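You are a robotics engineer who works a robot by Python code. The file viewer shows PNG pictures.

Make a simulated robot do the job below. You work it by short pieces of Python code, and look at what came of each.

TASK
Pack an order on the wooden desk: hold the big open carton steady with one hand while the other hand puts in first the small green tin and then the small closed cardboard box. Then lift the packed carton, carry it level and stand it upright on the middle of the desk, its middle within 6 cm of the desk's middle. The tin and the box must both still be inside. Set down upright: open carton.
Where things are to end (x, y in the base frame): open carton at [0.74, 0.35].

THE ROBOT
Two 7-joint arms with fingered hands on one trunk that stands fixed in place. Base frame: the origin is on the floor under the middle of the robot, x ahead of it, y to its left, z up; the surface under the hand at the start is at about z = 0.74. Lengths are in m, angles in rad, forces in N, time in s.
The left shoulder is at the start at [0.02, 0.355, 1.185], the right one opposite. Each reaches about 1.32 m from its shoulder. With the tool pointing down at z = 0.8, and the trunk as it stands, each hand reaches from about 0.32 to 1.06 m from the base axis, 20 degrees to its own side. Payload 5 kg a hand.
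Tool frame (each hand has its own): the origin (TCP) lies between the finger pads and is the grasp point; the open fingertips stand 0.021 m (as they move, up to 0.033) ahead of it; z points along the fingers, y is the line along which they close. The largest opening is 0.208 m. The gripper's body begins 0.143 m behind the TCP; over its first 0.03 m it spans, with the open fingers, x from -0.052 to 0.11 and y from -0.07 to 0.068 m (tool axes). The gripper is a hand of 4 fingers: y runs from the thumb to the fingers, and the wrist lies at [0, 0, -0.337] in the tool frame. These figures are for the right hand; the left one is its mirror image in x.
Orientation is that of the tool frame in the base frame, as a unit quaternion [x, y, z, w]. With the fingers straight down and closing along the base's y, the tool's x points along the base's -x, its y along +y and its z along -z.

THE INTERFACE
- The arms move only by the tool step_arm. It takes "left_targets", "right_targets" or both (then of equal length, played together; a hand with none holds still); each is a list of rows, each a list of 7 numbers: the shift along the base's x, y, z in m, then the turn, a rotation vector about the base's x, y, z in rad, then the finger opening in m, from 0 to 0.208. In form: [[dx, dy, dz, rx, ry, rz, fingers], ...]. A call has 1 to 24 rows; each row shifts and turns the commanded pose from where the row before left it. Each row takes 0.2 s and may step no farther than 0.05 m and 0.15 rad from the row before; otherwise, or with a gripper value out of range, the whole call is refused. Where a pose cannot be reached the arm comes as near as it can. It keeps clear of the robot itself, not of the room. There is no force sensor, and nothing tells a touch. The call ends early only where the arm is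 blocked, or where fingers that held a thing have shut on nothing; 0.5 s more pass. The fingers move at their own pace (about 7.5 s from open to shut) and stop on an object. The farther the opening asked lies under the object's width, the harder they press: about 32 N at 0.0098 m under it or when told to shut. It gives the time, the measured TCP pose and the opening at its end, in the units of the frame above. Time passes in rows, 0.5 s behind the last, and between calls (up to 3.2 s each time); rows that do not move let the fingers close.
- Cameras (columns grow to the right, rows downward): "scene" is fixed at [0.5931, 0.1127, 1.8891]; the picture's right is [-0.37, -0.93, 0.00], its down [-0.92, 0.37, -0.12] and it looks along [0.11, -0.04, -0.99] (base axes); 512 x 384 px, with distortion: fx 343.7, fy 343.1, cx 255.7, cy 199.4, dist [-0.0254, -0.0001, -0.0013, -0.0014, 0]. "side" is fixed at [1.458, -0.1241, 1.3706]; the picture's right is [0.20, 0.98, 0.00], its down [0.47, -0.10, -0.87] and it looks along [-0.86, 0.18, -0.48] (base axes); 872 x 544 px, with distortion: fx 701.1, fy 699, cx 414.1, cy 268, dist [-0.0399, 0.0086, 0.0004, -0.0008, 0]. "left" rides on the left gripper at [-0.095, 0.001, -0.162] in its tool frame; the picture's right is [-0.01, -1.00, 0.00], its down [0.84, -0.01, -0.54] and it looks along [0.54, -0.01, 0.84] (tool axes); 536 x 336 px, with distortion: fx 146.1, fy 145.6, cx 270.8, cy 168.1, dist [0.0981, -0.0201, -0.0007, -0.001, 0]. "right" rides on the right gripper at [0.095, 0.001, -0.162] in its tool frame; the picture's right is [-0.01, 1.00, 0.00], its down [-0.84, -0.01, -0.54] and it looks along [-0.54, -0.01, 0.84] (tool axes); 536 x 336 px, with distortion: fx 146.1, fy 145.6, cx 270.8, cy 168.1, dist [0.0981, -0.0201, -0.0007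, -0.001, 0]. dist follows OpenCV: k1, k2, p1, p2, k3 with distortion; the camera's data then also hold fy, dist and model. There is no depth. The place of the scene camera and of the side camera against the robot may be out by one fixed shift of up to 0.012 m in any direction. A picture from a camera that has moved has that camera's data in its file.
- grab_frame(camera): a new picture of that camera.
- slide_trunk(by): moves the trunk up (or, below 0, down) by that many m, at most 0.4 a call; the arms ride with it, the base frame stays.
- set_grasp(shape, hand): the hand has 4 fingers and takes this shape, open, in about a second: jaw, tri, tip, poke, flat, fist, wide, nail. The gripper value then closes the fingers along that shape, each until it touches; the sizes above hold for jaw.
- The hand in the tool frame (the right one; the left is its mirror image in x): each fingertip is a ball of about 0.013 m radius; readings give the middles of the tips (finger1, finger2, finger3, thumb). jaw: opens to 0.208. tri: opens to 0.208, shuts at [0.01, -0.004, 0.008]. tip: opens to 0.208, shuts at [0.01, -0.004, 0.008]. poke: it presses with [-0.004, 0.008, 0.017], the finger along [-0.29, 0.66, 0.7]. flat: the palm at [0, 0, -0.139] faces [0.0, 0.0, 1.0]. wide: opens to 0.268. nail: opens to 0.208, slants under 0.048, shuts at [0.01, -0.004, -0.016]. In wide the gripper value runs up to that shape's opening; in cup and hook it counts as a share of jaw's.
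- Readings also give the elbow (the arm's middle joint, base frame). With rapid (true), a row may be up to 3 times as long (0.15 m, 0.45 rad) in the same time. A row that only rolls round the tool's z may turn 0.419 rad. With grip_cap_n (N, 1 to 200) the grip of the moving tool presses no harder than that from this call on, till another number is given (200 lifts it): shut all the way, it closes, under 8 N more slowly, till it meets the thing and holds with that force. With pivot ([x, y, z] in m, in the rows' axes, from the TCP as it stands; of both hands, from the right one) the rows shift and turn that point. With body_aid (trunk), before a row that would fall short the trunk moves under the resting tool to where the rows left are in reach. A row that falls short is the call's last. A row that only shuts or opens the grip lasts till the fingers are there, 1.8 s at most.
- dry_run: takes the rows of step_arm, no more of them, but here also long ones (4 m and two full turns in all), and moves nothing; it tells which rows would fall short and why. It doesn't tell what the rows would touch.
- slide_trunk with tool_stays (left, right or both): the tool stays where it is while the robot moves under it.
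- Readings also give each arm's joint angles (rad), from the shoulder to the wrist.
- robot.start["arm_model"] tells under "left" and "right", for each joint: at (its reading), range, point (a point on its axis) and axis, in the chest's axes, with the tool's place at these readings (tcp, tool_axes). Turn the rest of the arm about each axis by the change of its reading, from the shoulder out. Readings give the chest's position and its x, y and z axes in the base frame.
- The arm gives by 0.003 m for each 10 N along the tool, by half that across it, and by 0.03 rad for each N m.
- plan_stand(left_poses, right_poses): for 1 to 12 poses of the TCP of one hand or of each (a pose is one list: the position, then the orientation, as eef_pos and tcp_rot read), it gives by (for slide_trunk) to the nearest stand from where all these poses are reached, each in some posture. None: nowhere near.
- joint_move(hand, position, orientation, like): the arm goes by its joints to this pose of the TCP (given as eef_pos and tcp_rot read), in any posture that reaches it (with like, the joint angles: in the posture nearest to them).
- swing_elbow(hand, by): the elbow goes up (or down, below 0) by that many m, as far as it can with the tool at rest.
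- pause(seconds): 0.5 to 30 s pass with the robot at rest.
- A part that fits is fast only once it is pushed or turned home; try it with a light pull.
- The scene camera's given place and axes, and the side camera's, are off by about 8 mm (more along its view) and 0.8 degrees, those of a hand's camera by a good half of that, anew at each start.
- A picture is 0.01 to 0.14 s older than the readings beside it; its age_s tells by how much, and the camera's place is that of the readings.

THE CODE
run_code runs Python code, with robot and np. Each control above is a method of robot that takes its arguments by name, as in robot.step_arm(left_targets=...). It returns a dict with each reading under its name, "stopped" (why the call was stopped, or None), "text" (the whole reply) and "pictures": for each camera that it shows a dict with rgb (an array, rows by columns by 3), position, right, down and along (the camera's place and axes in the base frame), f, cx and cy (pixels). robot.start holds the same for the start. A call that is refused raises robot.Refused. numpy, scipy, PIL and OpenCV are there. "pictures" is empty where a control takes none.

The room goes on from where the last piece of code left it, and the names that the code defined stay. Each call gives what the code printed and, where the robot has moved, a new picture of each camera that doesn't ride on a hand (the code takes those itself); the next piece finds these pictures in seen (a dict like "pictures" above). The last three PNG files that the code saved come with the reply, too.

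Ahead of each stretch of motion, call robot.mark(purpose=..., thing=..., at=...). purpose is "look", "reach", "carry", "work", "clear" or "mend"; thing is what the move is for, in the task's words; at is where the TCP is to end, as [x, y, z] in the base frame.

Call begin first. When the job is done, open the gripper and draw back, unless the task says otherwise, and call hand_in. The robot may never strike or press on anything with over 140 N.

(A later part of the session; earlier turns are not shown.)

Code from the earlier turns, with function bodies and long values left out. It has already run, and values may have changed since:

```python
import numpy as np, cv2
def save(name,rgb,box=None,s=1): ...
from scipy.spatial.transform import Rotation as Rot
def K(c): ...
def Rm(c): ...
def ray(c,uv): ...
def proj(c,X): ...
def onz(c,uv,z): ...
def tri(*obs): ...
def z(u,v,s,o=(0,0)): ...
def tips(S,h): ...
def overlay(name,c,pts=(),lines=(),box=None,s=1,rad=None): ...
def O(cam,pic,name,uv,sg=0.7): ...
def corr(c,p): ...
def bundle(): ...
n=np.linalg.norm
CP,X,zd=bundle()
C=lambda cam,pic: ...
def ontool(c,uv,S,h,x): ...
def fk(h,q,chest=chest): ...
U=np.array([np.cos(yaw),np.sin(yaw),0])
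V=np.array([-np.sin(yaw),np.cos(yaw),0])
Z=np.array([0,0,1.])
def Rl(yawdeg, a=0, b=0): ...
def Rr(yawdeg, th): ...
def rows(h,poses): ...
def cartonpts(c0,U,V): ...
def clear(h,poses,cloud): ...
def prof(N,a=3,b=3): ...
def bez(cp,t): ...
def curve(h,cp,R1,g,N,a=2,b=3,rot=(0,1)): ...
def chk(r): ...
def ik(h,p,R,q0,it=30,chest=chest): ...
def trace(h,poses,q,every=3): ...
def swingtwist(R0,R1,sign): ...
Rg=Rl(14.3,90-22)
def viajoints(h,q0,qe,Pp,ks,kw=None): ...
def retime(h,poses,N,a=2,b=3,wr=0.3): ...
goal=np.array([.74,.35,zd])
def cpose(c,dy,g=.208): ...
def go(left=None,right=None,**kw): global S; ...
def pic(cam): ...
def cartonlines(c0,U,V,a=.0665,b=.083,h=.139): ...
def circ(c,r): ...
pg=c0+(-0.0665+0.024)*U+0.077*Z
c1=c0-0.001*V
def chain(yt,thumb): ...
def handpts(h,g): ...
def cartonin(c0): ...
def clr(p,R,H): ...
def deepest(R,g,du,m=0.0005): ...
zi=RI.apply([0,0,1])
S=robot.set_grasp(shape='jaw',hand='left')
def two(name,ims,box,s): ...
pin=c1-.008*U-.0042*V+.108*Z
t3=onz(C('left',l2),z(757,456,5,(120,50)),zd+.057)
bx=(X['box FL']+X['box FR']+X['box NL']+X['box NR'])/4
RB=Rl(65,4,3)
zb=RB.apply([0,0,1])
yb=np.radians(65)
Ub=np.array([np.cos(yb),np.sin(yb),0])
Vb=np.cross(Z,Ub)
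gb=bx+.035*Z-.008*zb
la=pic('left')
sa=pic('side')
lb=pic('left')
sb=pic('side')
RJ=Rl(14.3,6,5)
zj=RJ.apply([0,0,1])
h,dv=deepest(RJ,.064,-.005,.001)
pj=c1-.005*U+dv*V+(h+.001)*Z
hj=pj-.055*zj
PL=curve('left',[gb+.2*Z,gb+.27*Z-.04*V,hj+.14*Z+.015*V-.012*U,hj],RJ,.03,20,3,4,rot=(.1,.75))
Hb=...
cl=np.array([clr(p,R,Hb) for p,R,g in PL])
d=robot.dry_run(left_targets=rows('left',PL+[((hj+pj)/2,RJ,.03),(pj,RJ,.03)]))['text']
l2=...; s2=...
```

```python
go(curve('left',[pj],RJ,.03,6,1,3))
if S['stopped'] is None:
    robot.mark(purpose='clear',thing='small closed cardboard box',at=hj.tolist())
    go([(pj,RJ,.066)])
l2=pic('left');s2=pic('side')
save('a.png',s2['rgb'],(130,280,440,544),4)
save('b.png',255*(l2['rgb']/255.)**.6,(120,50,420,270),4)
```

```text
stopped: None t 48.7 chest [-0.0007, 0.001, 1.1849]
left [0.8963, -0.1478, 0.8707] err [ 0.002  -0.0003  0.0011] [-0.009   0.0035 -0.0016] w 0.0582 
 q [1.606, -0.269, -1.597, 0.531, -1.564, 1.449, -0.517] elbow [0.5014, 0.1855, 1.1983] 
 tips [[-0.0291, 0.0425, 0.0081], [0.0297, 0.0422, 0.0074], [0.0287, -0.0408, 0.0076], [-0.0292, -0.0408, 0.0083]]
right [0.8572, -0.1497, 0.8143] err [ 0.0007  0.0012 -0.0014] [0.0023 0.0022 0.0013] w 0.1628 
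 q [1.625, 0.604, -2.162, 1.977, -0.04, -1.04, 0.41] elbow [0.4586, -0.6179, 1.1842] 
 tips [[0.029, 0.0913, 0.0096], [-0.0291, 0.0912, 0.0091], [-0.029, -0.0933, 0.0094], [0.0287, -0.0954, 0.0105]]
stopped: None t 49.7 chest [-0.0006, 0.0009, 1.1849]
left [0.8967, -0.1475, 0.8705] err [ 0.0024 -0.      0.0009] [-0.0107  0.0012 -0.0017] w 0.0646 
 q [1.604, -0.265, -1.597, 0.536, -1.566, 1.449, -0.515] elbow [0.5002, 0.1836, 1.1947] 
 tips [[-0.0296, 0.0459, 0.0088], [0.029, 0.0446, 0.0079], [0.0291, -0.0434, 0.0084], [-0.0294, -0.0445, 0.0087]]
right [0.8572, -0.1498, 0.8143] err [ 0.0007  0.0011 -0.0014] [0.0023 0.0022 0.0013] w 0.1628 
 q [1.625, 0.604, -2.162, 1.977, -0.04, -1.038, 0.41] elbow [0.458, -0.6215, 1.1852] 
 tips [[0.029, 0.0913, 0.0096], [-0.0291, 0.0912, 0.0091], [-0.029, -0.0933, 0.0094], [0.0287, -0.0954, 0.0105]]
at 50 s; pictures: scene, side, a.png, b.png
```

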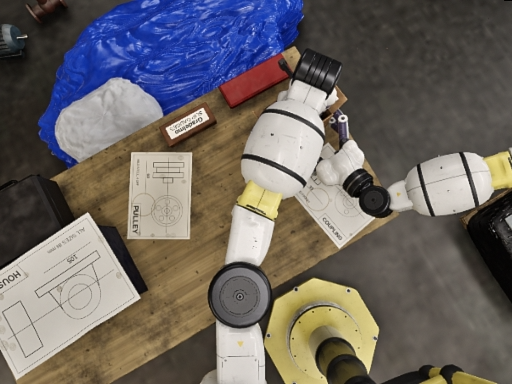

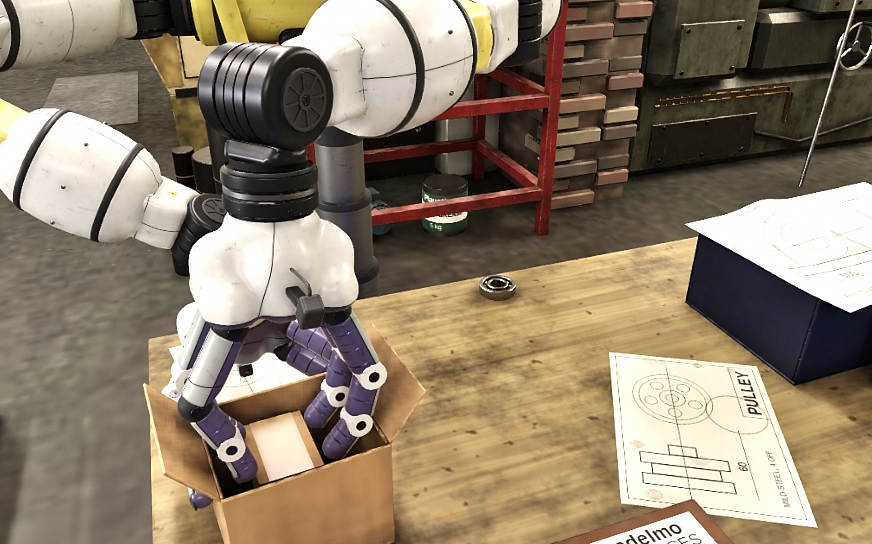

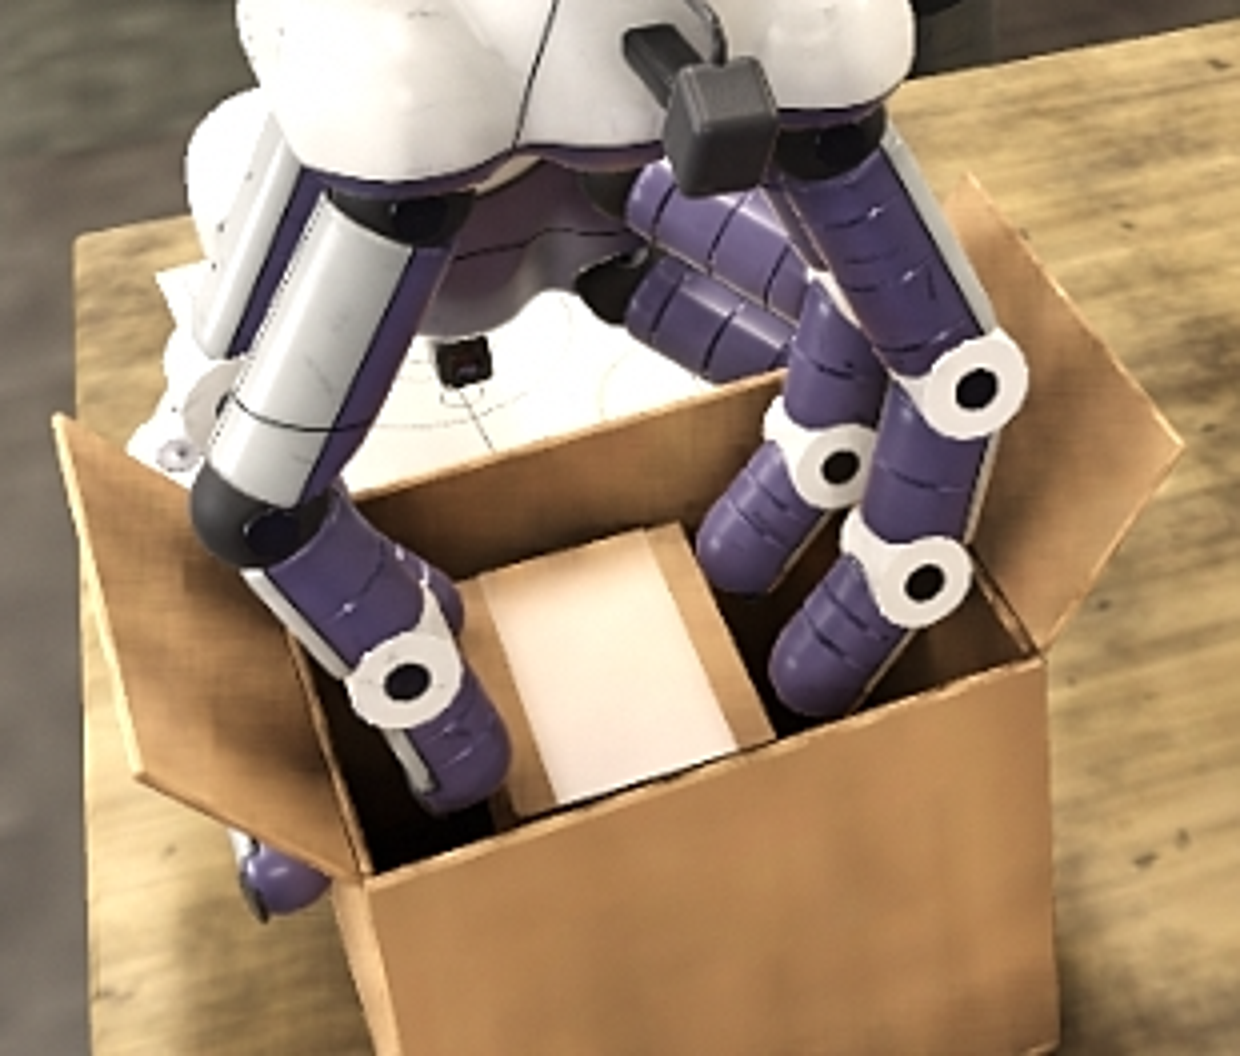

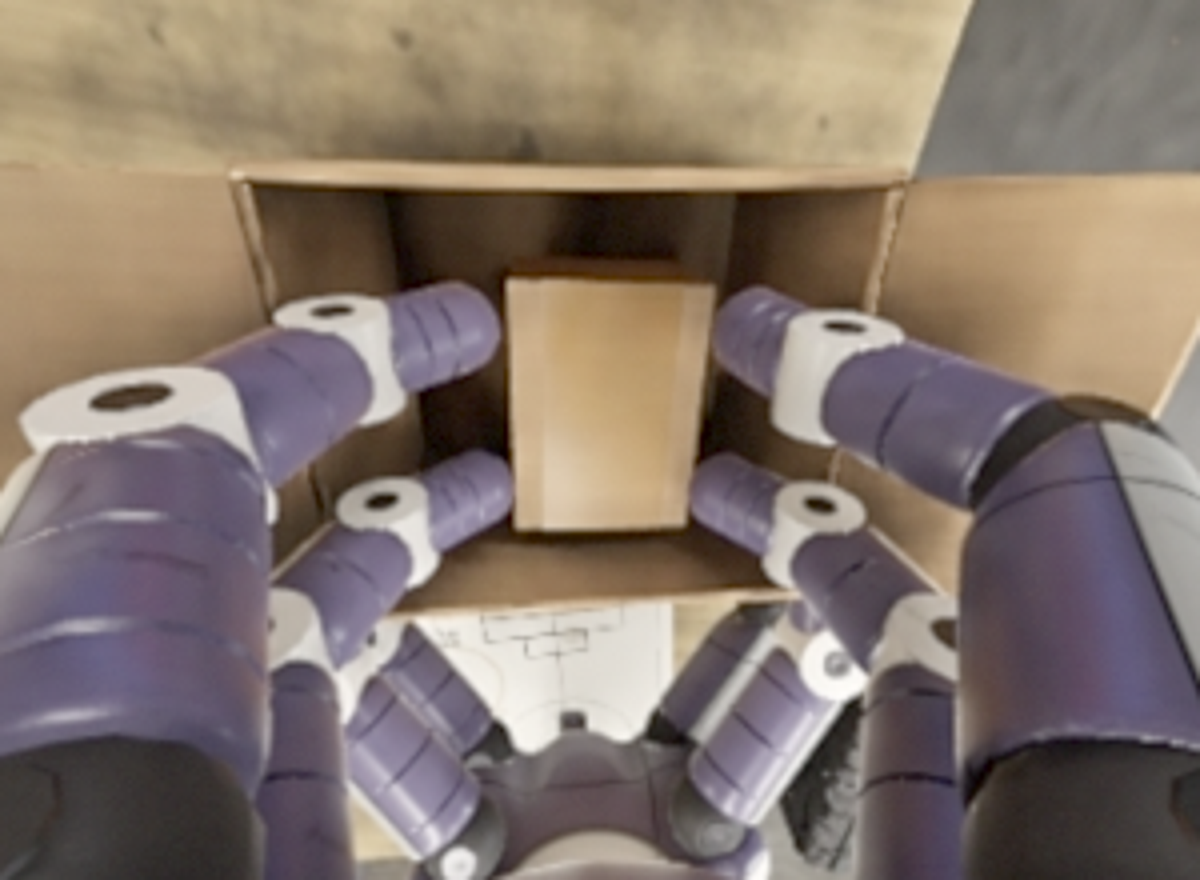

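```python
park=np.array([.64,.55,1.14])
PL=curve('left',[pj-.16*zj,pj+.25*Z+.08*V-.05*U,park],Rl(7,0,0),.1,22,3,3,rot=(.25,1))
PL=[(p,R,.066 if i<3 else g) for i,(p,R,g) in enumerate(PL)]
cl=np.array([clr(p,R,handpts('left',min(.1,.064+max(0,i-2)*.006))) for i,(p,R,g) in enumerate(PL)]);print(chk(rows('left',PL)),cl)
d=robot.dry_run(left_targets=rows('left',PL))['text'];print(d)
if d.startswith('every') and cl[3:].min()>.015:
    robot.mark(purpose='clear',thing='small closed cardboard box',at=park.tolist())
    go(PL)
    s3=pic('scene');ra=pic('right')
    overlay('c.png',C('scene',s3),[],cartonlines(c1,U,V,.064,.08)[1:2],box=(240,55,360,165),s=8)
    overlay('b.png',C('right',ra),tips(S,'right'),cartonlines(c1,U,V),box=(120,20,420,280),s=4,rad=.012)
```

```text
(np.float64(0.04549918015786267), np.float64(0.013305044622390402)) [0.0063 0.0164 0.0345 0.0475 0.0584 0.0839 0.1184 0.1286 0.1435 0.1667 0.1962 0.2295 0.2647 0.302  0.3409 0.3808 0.4216 0.4631 0.505  0.5368 0.5581 0.5687]
every row is in reach
left fingertips at the last pose, as now bent (base frame): [[0.664, 0.599, 1.13], [0.606, 0.59, 1.131], [0.617, 0.503, 1.131], [0.675, 0.508, 1.131]]
stopped: None t 54.6 chest [-0.0006, 0.0007, 1.1847]
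left [0.6403, 0.5515, 1.1414] err [0.0003 0.0015 0.0014] [-0.0059 -0.0024  0.0019] w 0.099 
 q [2.016, 1.075, -1.569, 1.669, -1.307, 1.93, -0.803] elbow [0.2664, 0.7868, 1.3019] 
 tips [[-0.0293, 0.0631, 0.009], [0.0285, 0.063, 0.008], [0.0292, -0.0635, 0.008], [-0.029, -0.0617, 0.0084]]
right [0.857, -0.1497, 0.8143] err [ 0.0005  0.0012 -0.0014] [0.0025 0.0005 0.0011] w 0.1628 
 q [1.625, 0.604, -2.162, 1.979, -0.038, -1.04, 0.408] elbow [0.4586, -0.6185, 1.1857] 
 tips [[0.029, 0.0913, 0.0096], [-0.0291, 0.0912, 0.0091], [-0.029, -0.0933, 0.0094], [0.0287, -0.0954, 0.0105]]
at 55 s; pictures: scene, side, c.png, b.png
```

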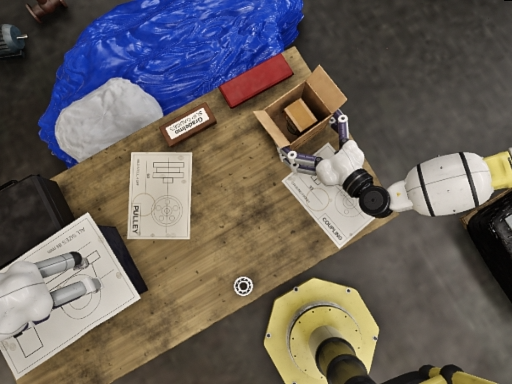

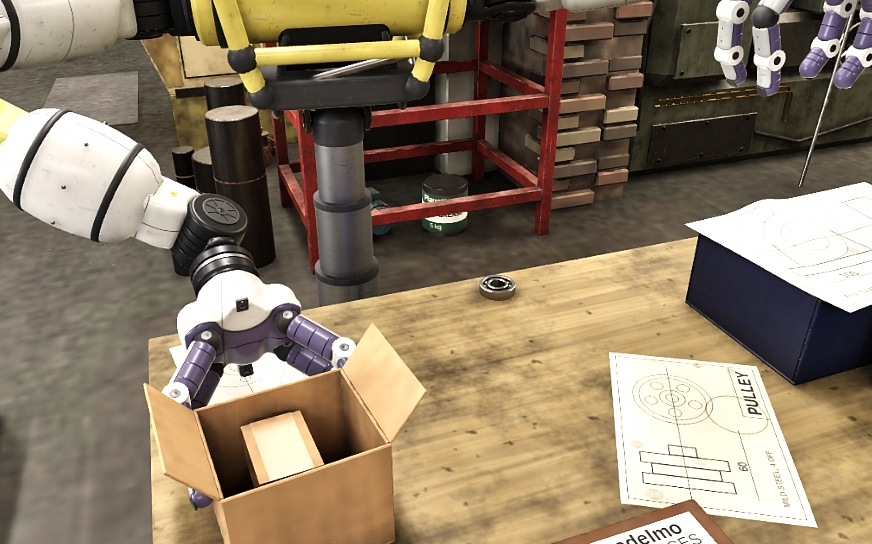

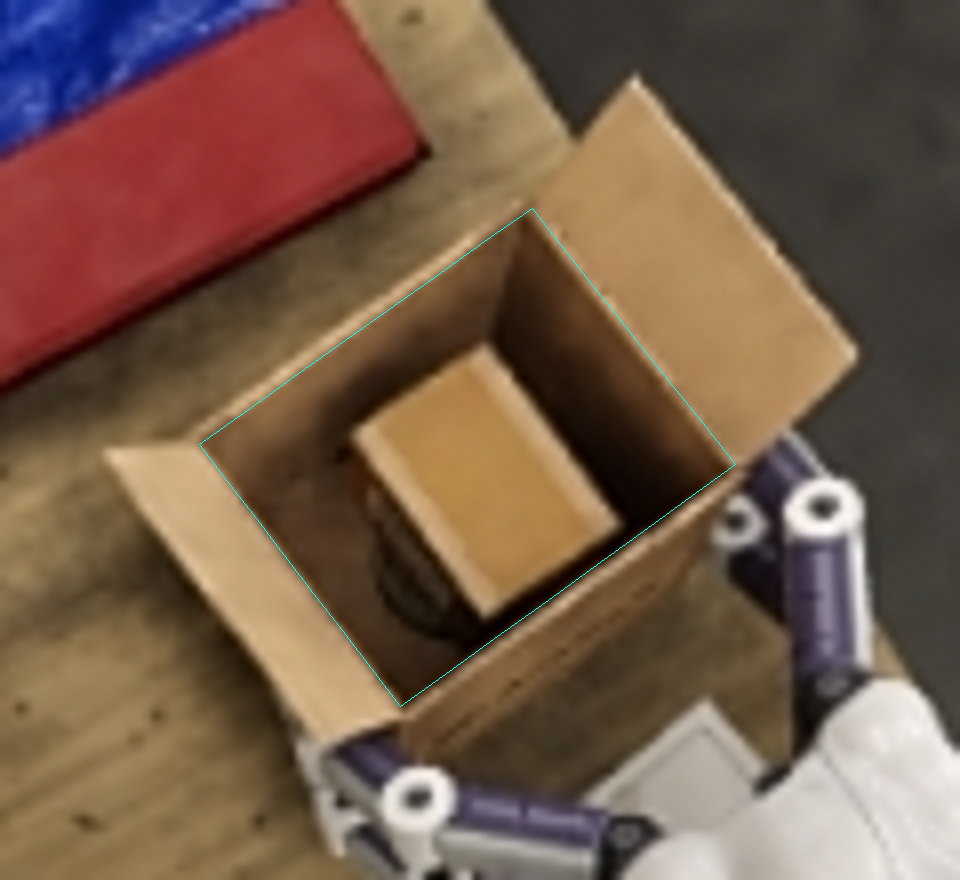

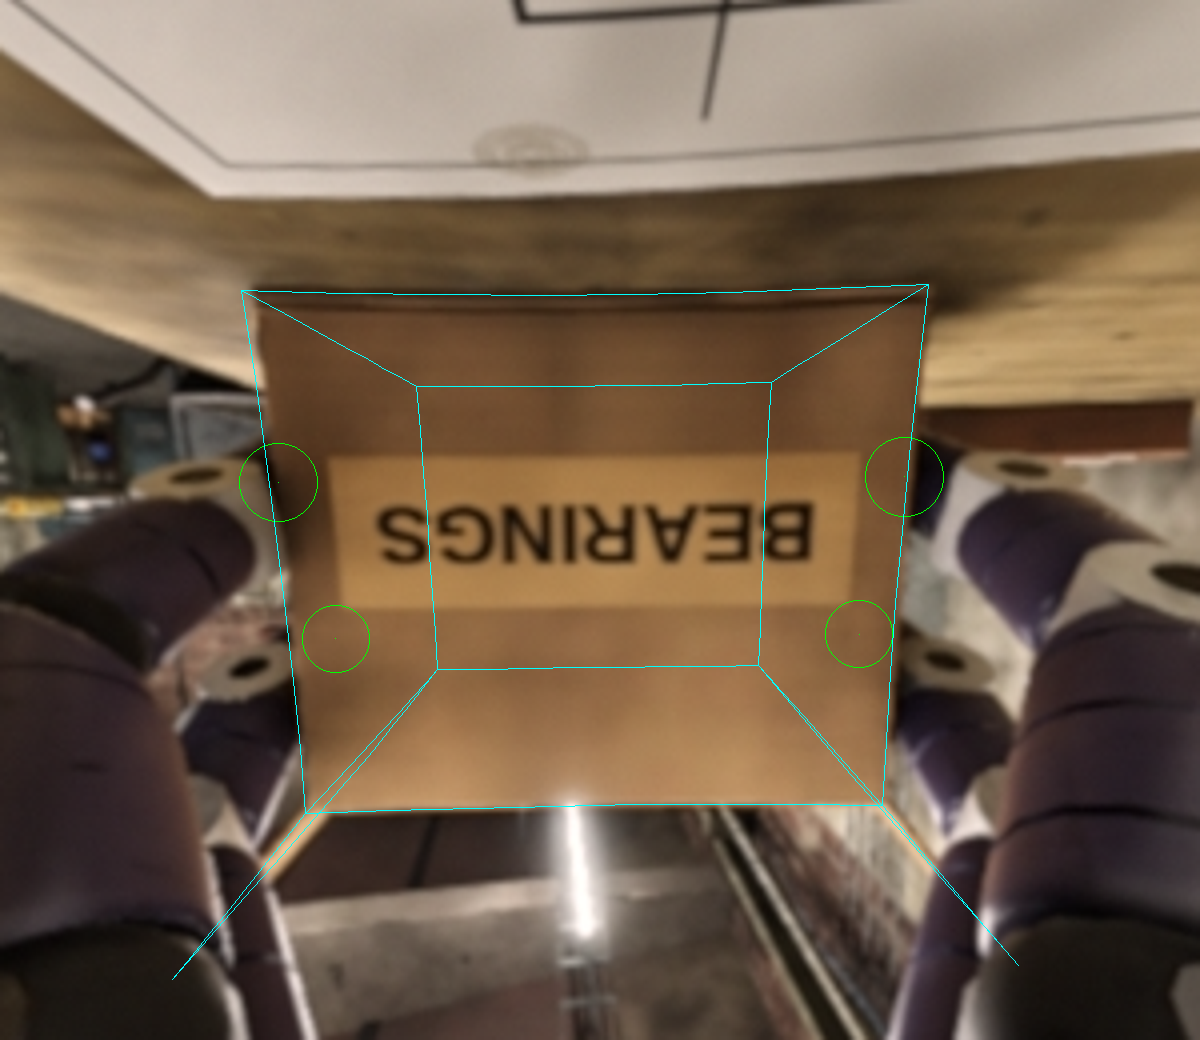

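```python
c2=c1+.003*U
def cpose(c,dy,g=.14):
    Rz=Rot.from_euler('z',dy,degrees=True);return (c+Rz.apply(pg-c2),Rz*Rg,g)
pe,Re,_=cpose(goal,15)
print(robot.dry_run(right_targets=rows('right',[cpose(c2+(goal-c2)*t+.08*Z,15*t) for t in np.linspace(0,1,9)]+[(pe,Re,.14)]))['text'])
robot.mark(purpose='carry',thing='packed carton',at=pe.tolist())
go(right=[(pg,Rg,.14)]*2+curve('right',[pg+.02*Z],Rg,.14,5,2,1),grip_cap_n=30)
rb=pic('right');sb=pic('side')
two('a.png',[ra,rb],(165,70,375,245),4)
save('b.png',sb['rgb'],(130,280,440,544),4)
```

```text
every row is in reach
right fingertips at the last pose, as now bent (base frame): [[0.655, 0.408, 0.785], [0.674, 0.418, 0.839], [0.765, 0.257, 0.839], [0.747, 0.246, 0.785]]
stopped: None t 56.3 chest [0.0016, 0.0009, 1.1844]
left [0.6411, 0.5514, 1.1403] err [0.0011 0.0014 0.0003] [0.0019 0.0021 0.0039] w 0.099 
 q [2.012, 1.073, -1.567, 1.669, -1.311, 1.934, -0.801] elbow [0.2716, 0.7849, 1.3035] 
 tips [[-0.0293, 0.0631, 0.009], [0.0285, 0.063, 0.008], [0.0292, -0.0635, 0.008], [-0.029, -0.0617, 0.0084]]
right [0.8583, -0.1508, 0.8366] err [0.0018 0.0001 0.0009] [0.0019 0.0049 0.0012] w 0.1598 
 q [1.667, 0.611, -2.164, 2.002, 0.003, -1.035, 0.396] elbow [0.455, -0.6245, 1.2049] 
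 tips [[0.0293, 0.0896, 0.0089], [-0.0292, 0.0892, 0.0102], [-0.0289, -0.0895, 0.0101], [0.0307, -0.0905, 0.0106]]
at 56 s; pictures: scene, side, a.png, b.png
```

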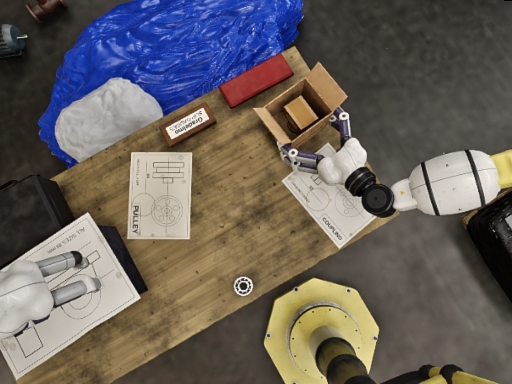

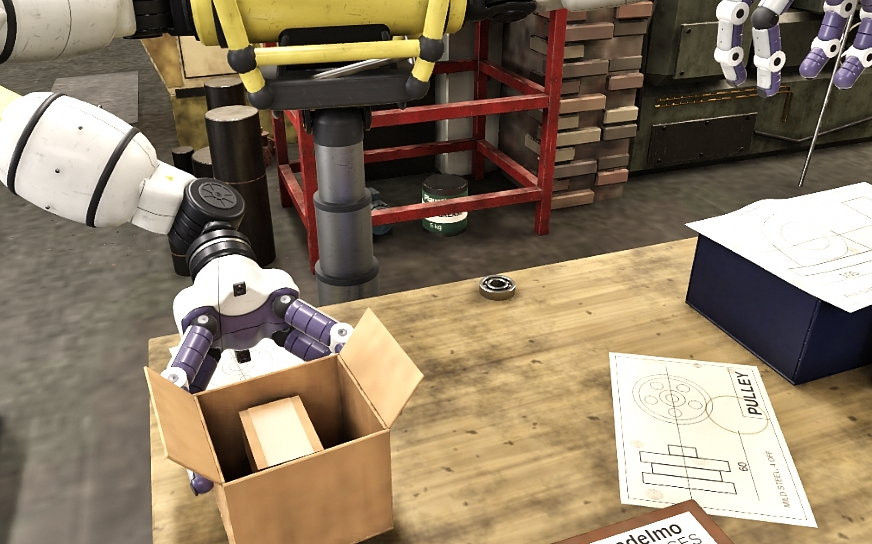

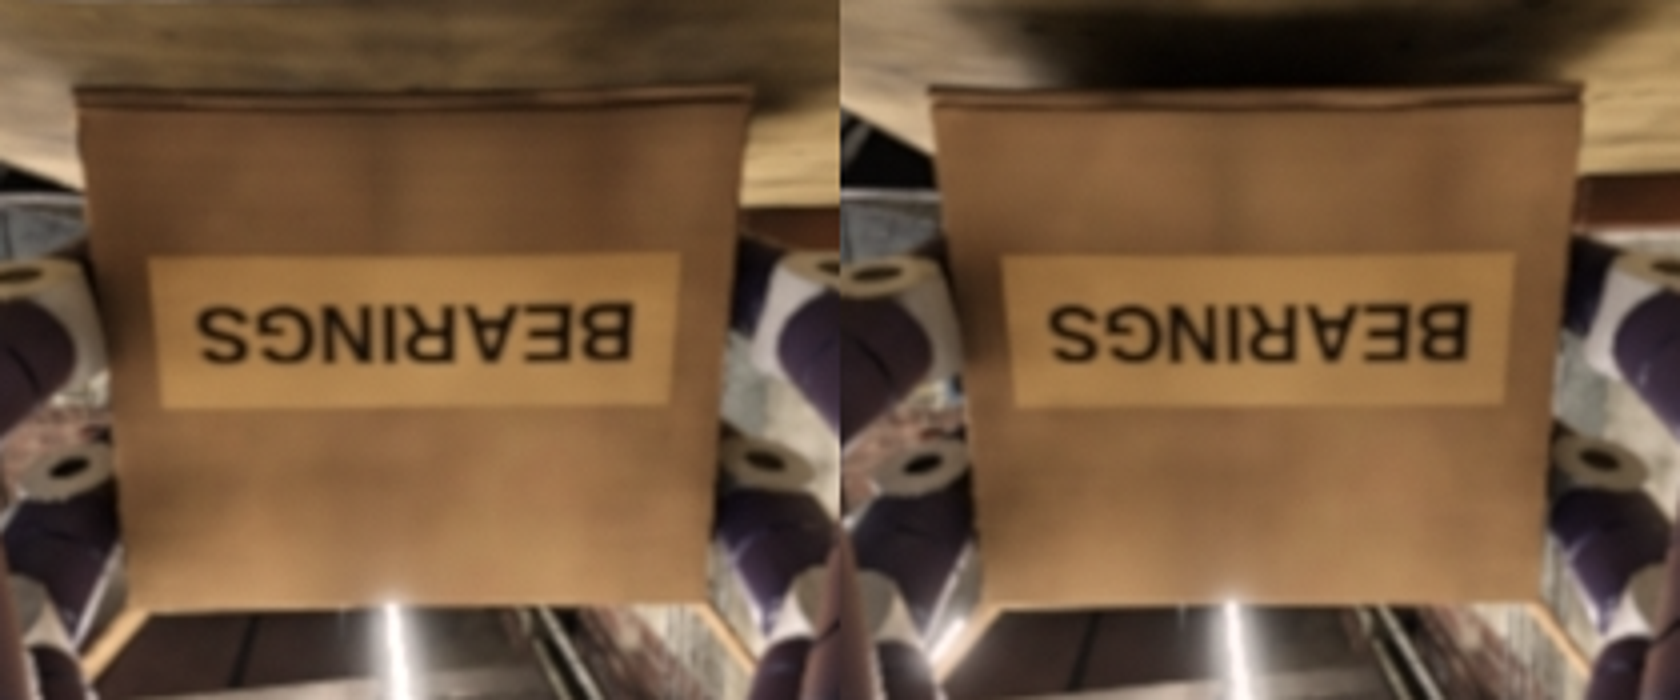

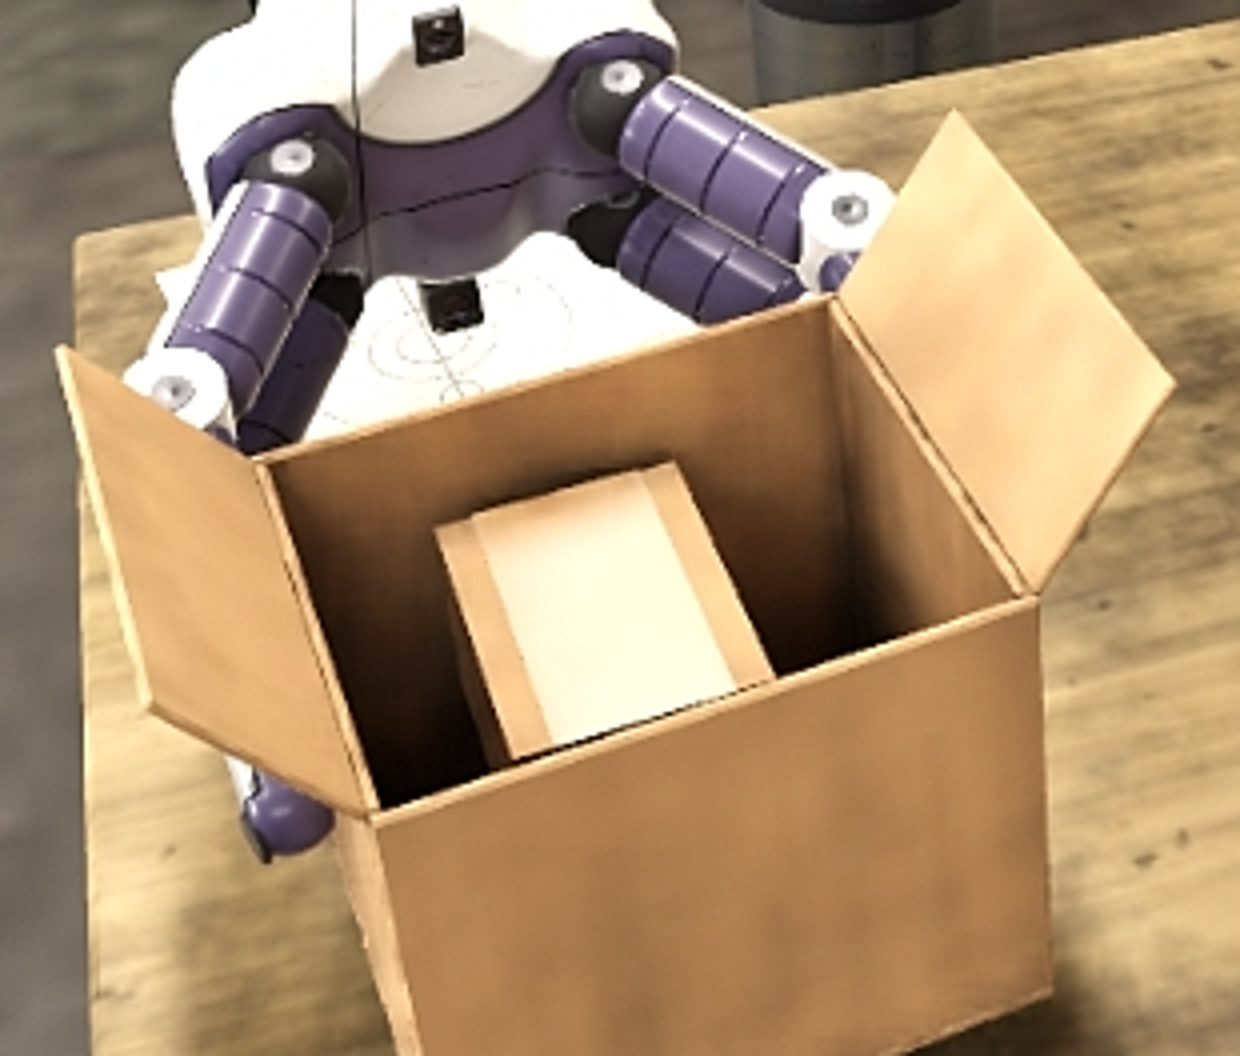

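```python
def shift(a,b):
    g=lambda p:cv2.cvtColor(np.asarray(p['rgb']).astype(np.uint8),cv2.COLOR_RGB2GRAY).astype(np.float32)[125:180,197:342]
    W=np.eye(2,3,dtype=np.float32);return cv2.findTransformECC(g(a),g(b),W,cv2.MOTION_AFFINE,(3,200,1e-6),None,3)
print(shift(ra,rb))
S=robot.pause(seconds=1.0);print(S['clock'],S['right_gripper_width'],S['right_fingertips'])
rc2=pic('right');print(shift(rb,rc2))
```

```text
(0.9655073925866382, array([[ 0.965 , -0.0021,  3.4315],
       [ 0.0031,  1.0074, -0.6002]], dtype=float32))
57.3 0.1595 [[0.0293, 0.0896, 0.0089], [-0.0292, 0.0892, 0.0102], [-0.0289, -0.0895, 0.0101], [0.0307, -0.0905, 0.0106]]
(0.9995598032161079, array([[0.9981, 0.0003, 0.1356],
       [0.0003, 0.9992, 0.003 ]], dtype=float32))
at 57 s; pictures: scene, side
```

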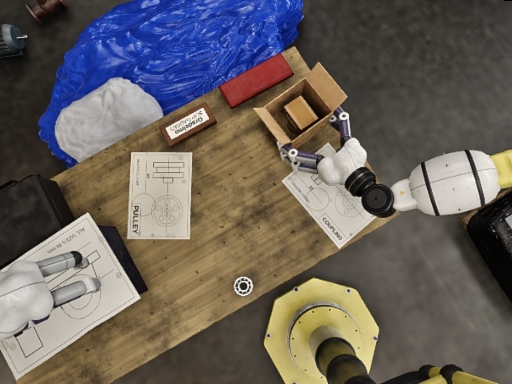

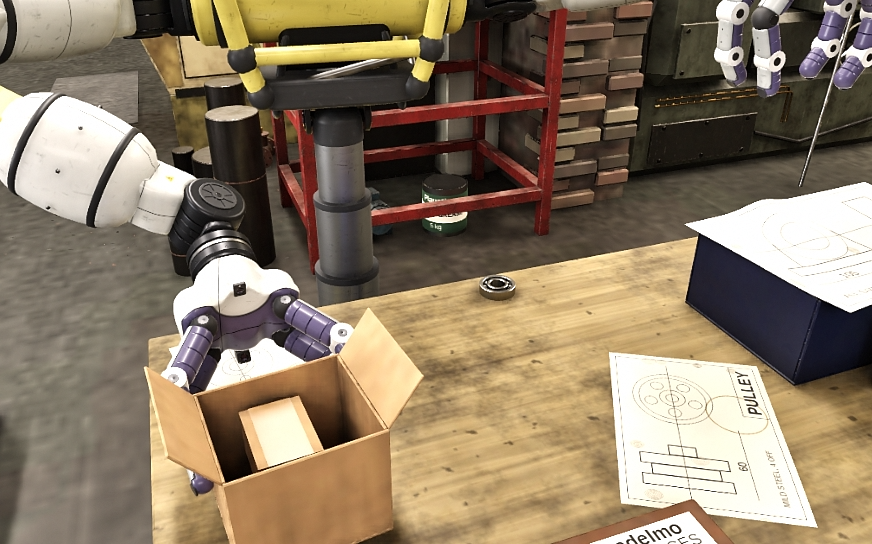

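```python
c2=c1+.007*U
pe,Re,_=cpose(goal,15)
PR=curve('right',[pg+.11*Z,pe+.125*Z,pe+.02*Z],Re,.14,24,4,4,rot=(.1,.9))
print(chk(rows('right',PR)),max(p[2] for p,_,_ in PR)-pg[2])
d=robot.dry_run(right_targets=rows('right',PR))['text'];print(d)
if d.startswith('every'):
    robot.mark(purpose='carry',thing='packed carton',at=pe.tolist())
    go(right=PR)
    rc3=pic('right');print(shift(rc2,rc3));s2=pic('side');s3=pic('scene')
    Rz=Rot.from_euler('z',15,degrees=True);U2,V2=Rz.apply(U),Rz.apply(V)
    L=cartonlines(goal+.02*Z,U2,V2)
    overlay('a.png',C('side',s2),[],L,box=(440,190,780,450),s=4)
    overlay('b.png',C('scene',s3),[],L,box=(100,160,280,310),s=6)
```

```text
(np.float64(0.027657416446778743), np.float64(0.016362461737446918)) 0.09314607004353914
every row is in reach
right fingertips at the last pose, as now bent (base frame): [[0.652, 0.404, 0.806], [0.672, 0.415, 0.859], [0.76, 0.259, 0.859], [0.742, 0.248, 0.804]]
stopped: None t 62.7 chest [0.0006, 0.0001, 1.1822]
left [0.6405, 0.5504, 1.1399] err [ 0.0005  0.0004 -0.0001] [ 0.     -0.      0.0039] w 0.099 
 q [2.033, 1.07, -1.592, 1.667, -1.3, 1.927, -0.803] elbow [0.2686, 0.7842, 1.3053] 
 tips [[-0.0293, 0.0631, 0.009], [0.0285, 0.063, 0.008], [0.0292, -0.0635, 0.008], [-0.029, -0.0617, 0.0084]]
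right [0.6979, 0.3301, 0.8369] err [0.0016 0.0035 0.0012] [-0.0003  0.0033  0.0087] w 0.1572 
 q [1.566, -0.155, -2.009, 1.7, 0.209, -1.225, 0.34] elbow [0.5173, -0.2421, 1.1626] 
 tips [[0.029, 0.088, 0.0086], [-0.0287, 0.0881, 0.0103], [-0.0289, -0.0895, 0.0101], [0.0298, -0.0905, 0.0118]]
(0.944759288297681, array([[ 0.9947,  0.0261, -0.767 ],
       [ 0.0016,  0.9956,  0.1213]], dtype=float32))
at 63 s; pictures: scene, side, a.png, b.png
```

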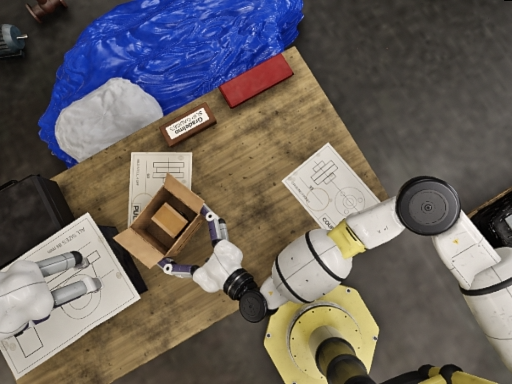

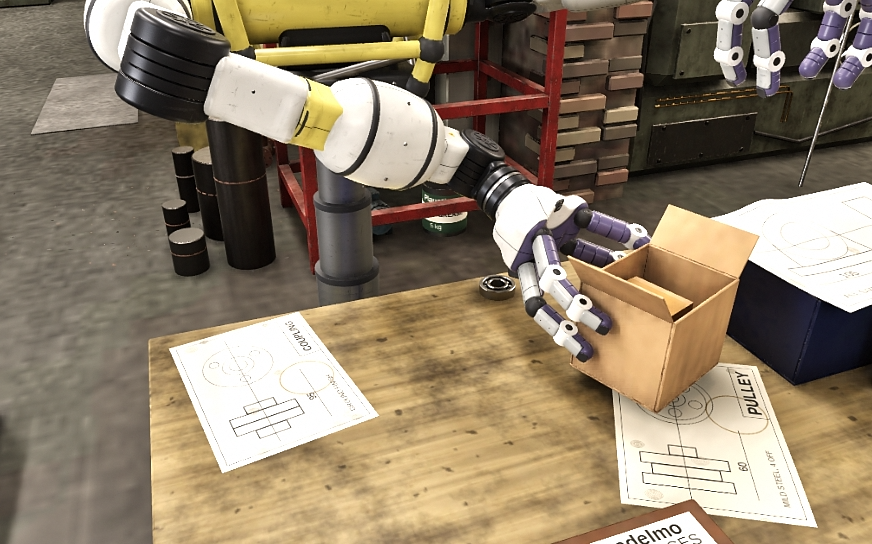

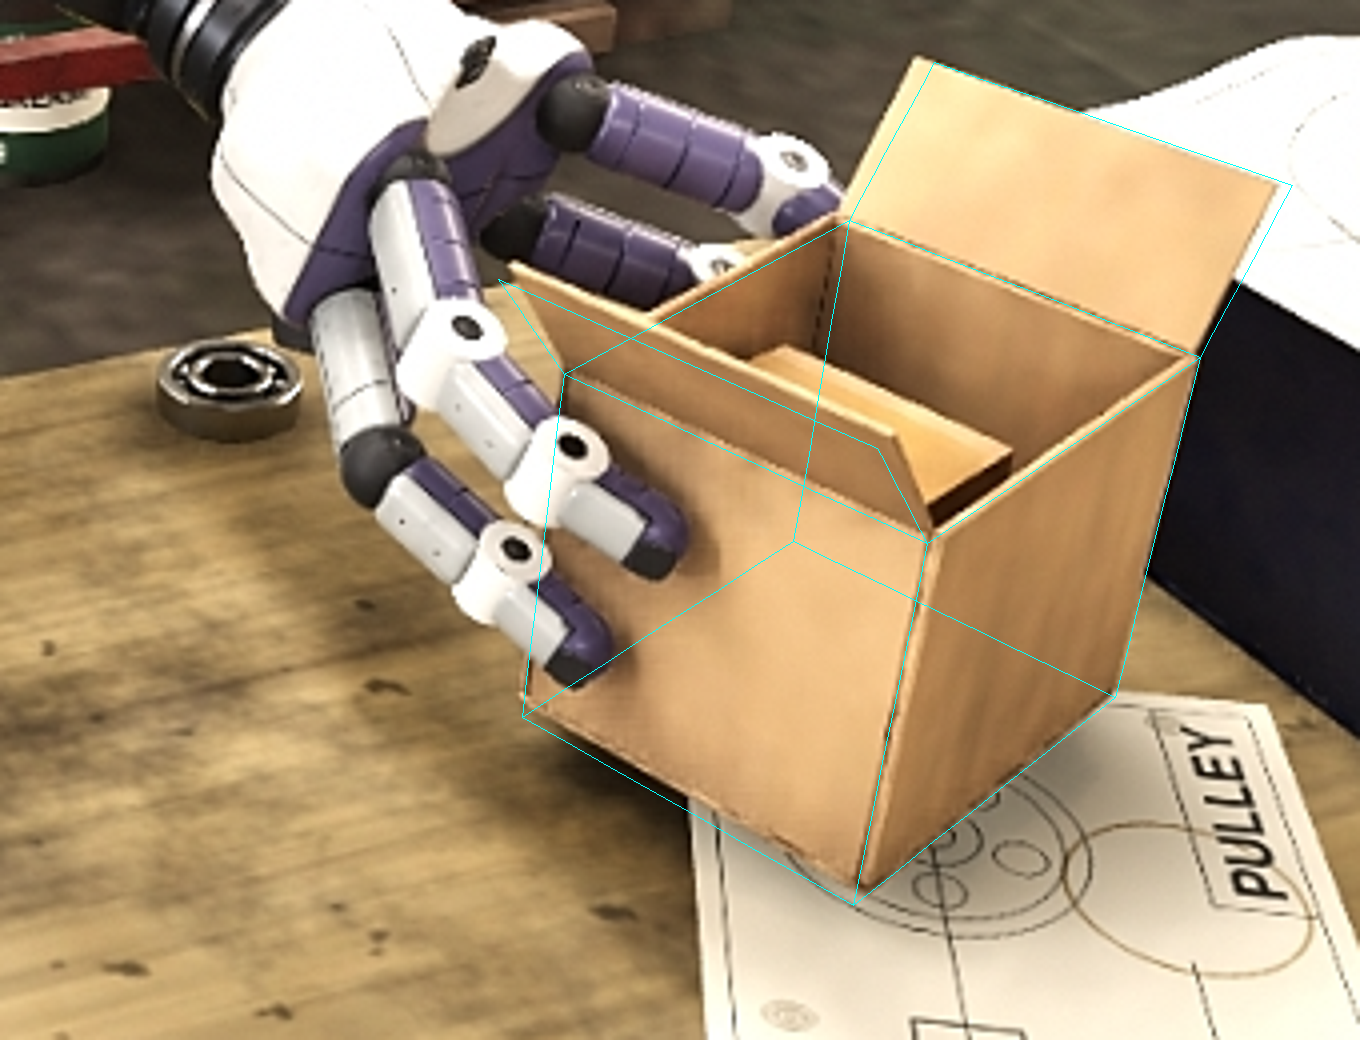

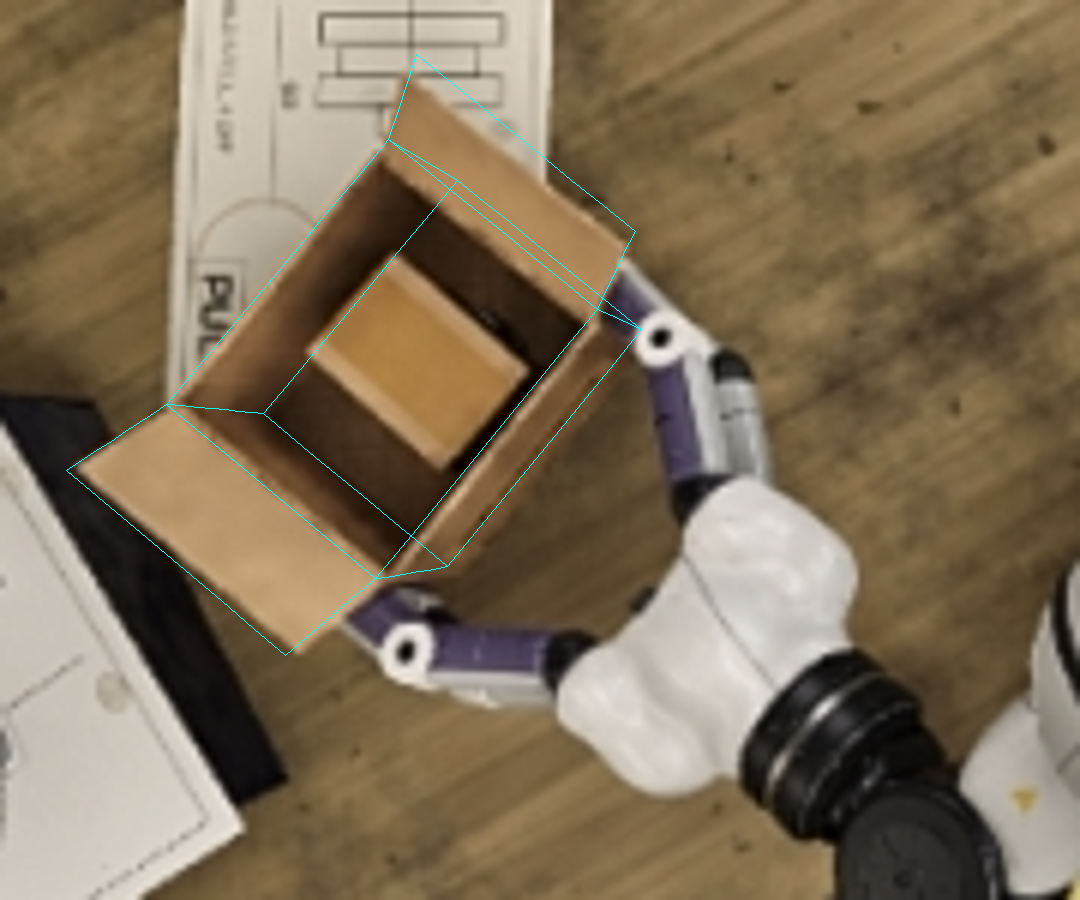

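```python
pd=pe-.0025*Z
go(right=curve('right',[pd],Re,.14,5,1,3))
robot.mark(purpose='clear',thing='packed carton',at=(pd-.1*U2+.1*Z).tolist())
go(right=[(pd,Re,.195)])
s2=pic('side');s3=pic('scene');r4=pic('right')
L=cartonlines(goal,U2,V2)
overlay('a.png',C('side',s2),[],L,box=(440,190,780,450),s=4)
overlay('b.png',C('scene',s3),[],L,box=(100,160,280,310),s=6)
overlay('c.png',C('right',r4),[],L,box=(120,20,420,280),s=4)
```

```text
stopped: None t 63.9 chest [0.0005, 0.0001, 1.1823]
left [0.6403, 0.5504, 1.1401] err [0.0003 0.0004 0.0001] [ 0.     -0.      0.0039] w 0.099 
 q [2.033, 1.07, -1.592, 1.667, -1.302, 1.927, -0.803] elbow [0.2686, 0.7842, 1.3053] 
 tips [[-0.0293, 0.0631, 0.009], [0.0285, 0.063, 0.008], [0.0292, -0.0635, 0.008], [-0.029, -0.0617, 0.0084]]
right [0.698, 0.3289, 0.815] err [0.0017 0.0023 0.0018] [ 0.0033 -0.0061  0.0072] w 0.1569 
 q [1.531, -0.159, -2.028, 1.682, 0.168, -1.227, 0.354] elbow [0.5204, -0.2384, 1.1438] 
 tips [[0.029, 0.088, 0.0086], [-0.0285, 0.0874, 0.0087], [-0.0289, -0.0895, 0.0101], [0.0298, -0.0905, 0.0118]]
stopped: None t 65.2 chest [0.0004, 0.0001, 1.1822]
left [0.6403, 0.5502, 1.1401] err [0.0003 0.0002 0.0001] [ 0.     -0.      0.0039] w 0.099 
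 q [2.033, 1.07, -1.592, 1.667, -1.302, 1.927, -0.803] elbow [0.2706, 0.7823, 1.3064] 
 tips [[-0.0293, 0.0631, 0.009], [0.0285, 0.063, 0.008], [0.0292, -0.0635, 0.008], [-0.029, -0.0617, 0.0084]]
right [0.6983, 0.3298, 0.8136] err [0.002  0.0032 0.0004] [0.0038 0.0009 0.0033] w 0.197 
 q [1.527, -0.159, -2.028, 1.681, 0.171, -1.229, 0.356] elbow [0.5144, -0.2392, 1.1429] 
 tips [[0.0295, 0.1089, 0.0086], [-0.0287, 0.1112, 0.0087], [-0.0286, -0.1099, 0.0098], [0.0286, -0.1104, 0.0084]]
at 65 s; pictures: scene, side, a.png, b.png, c.png
```

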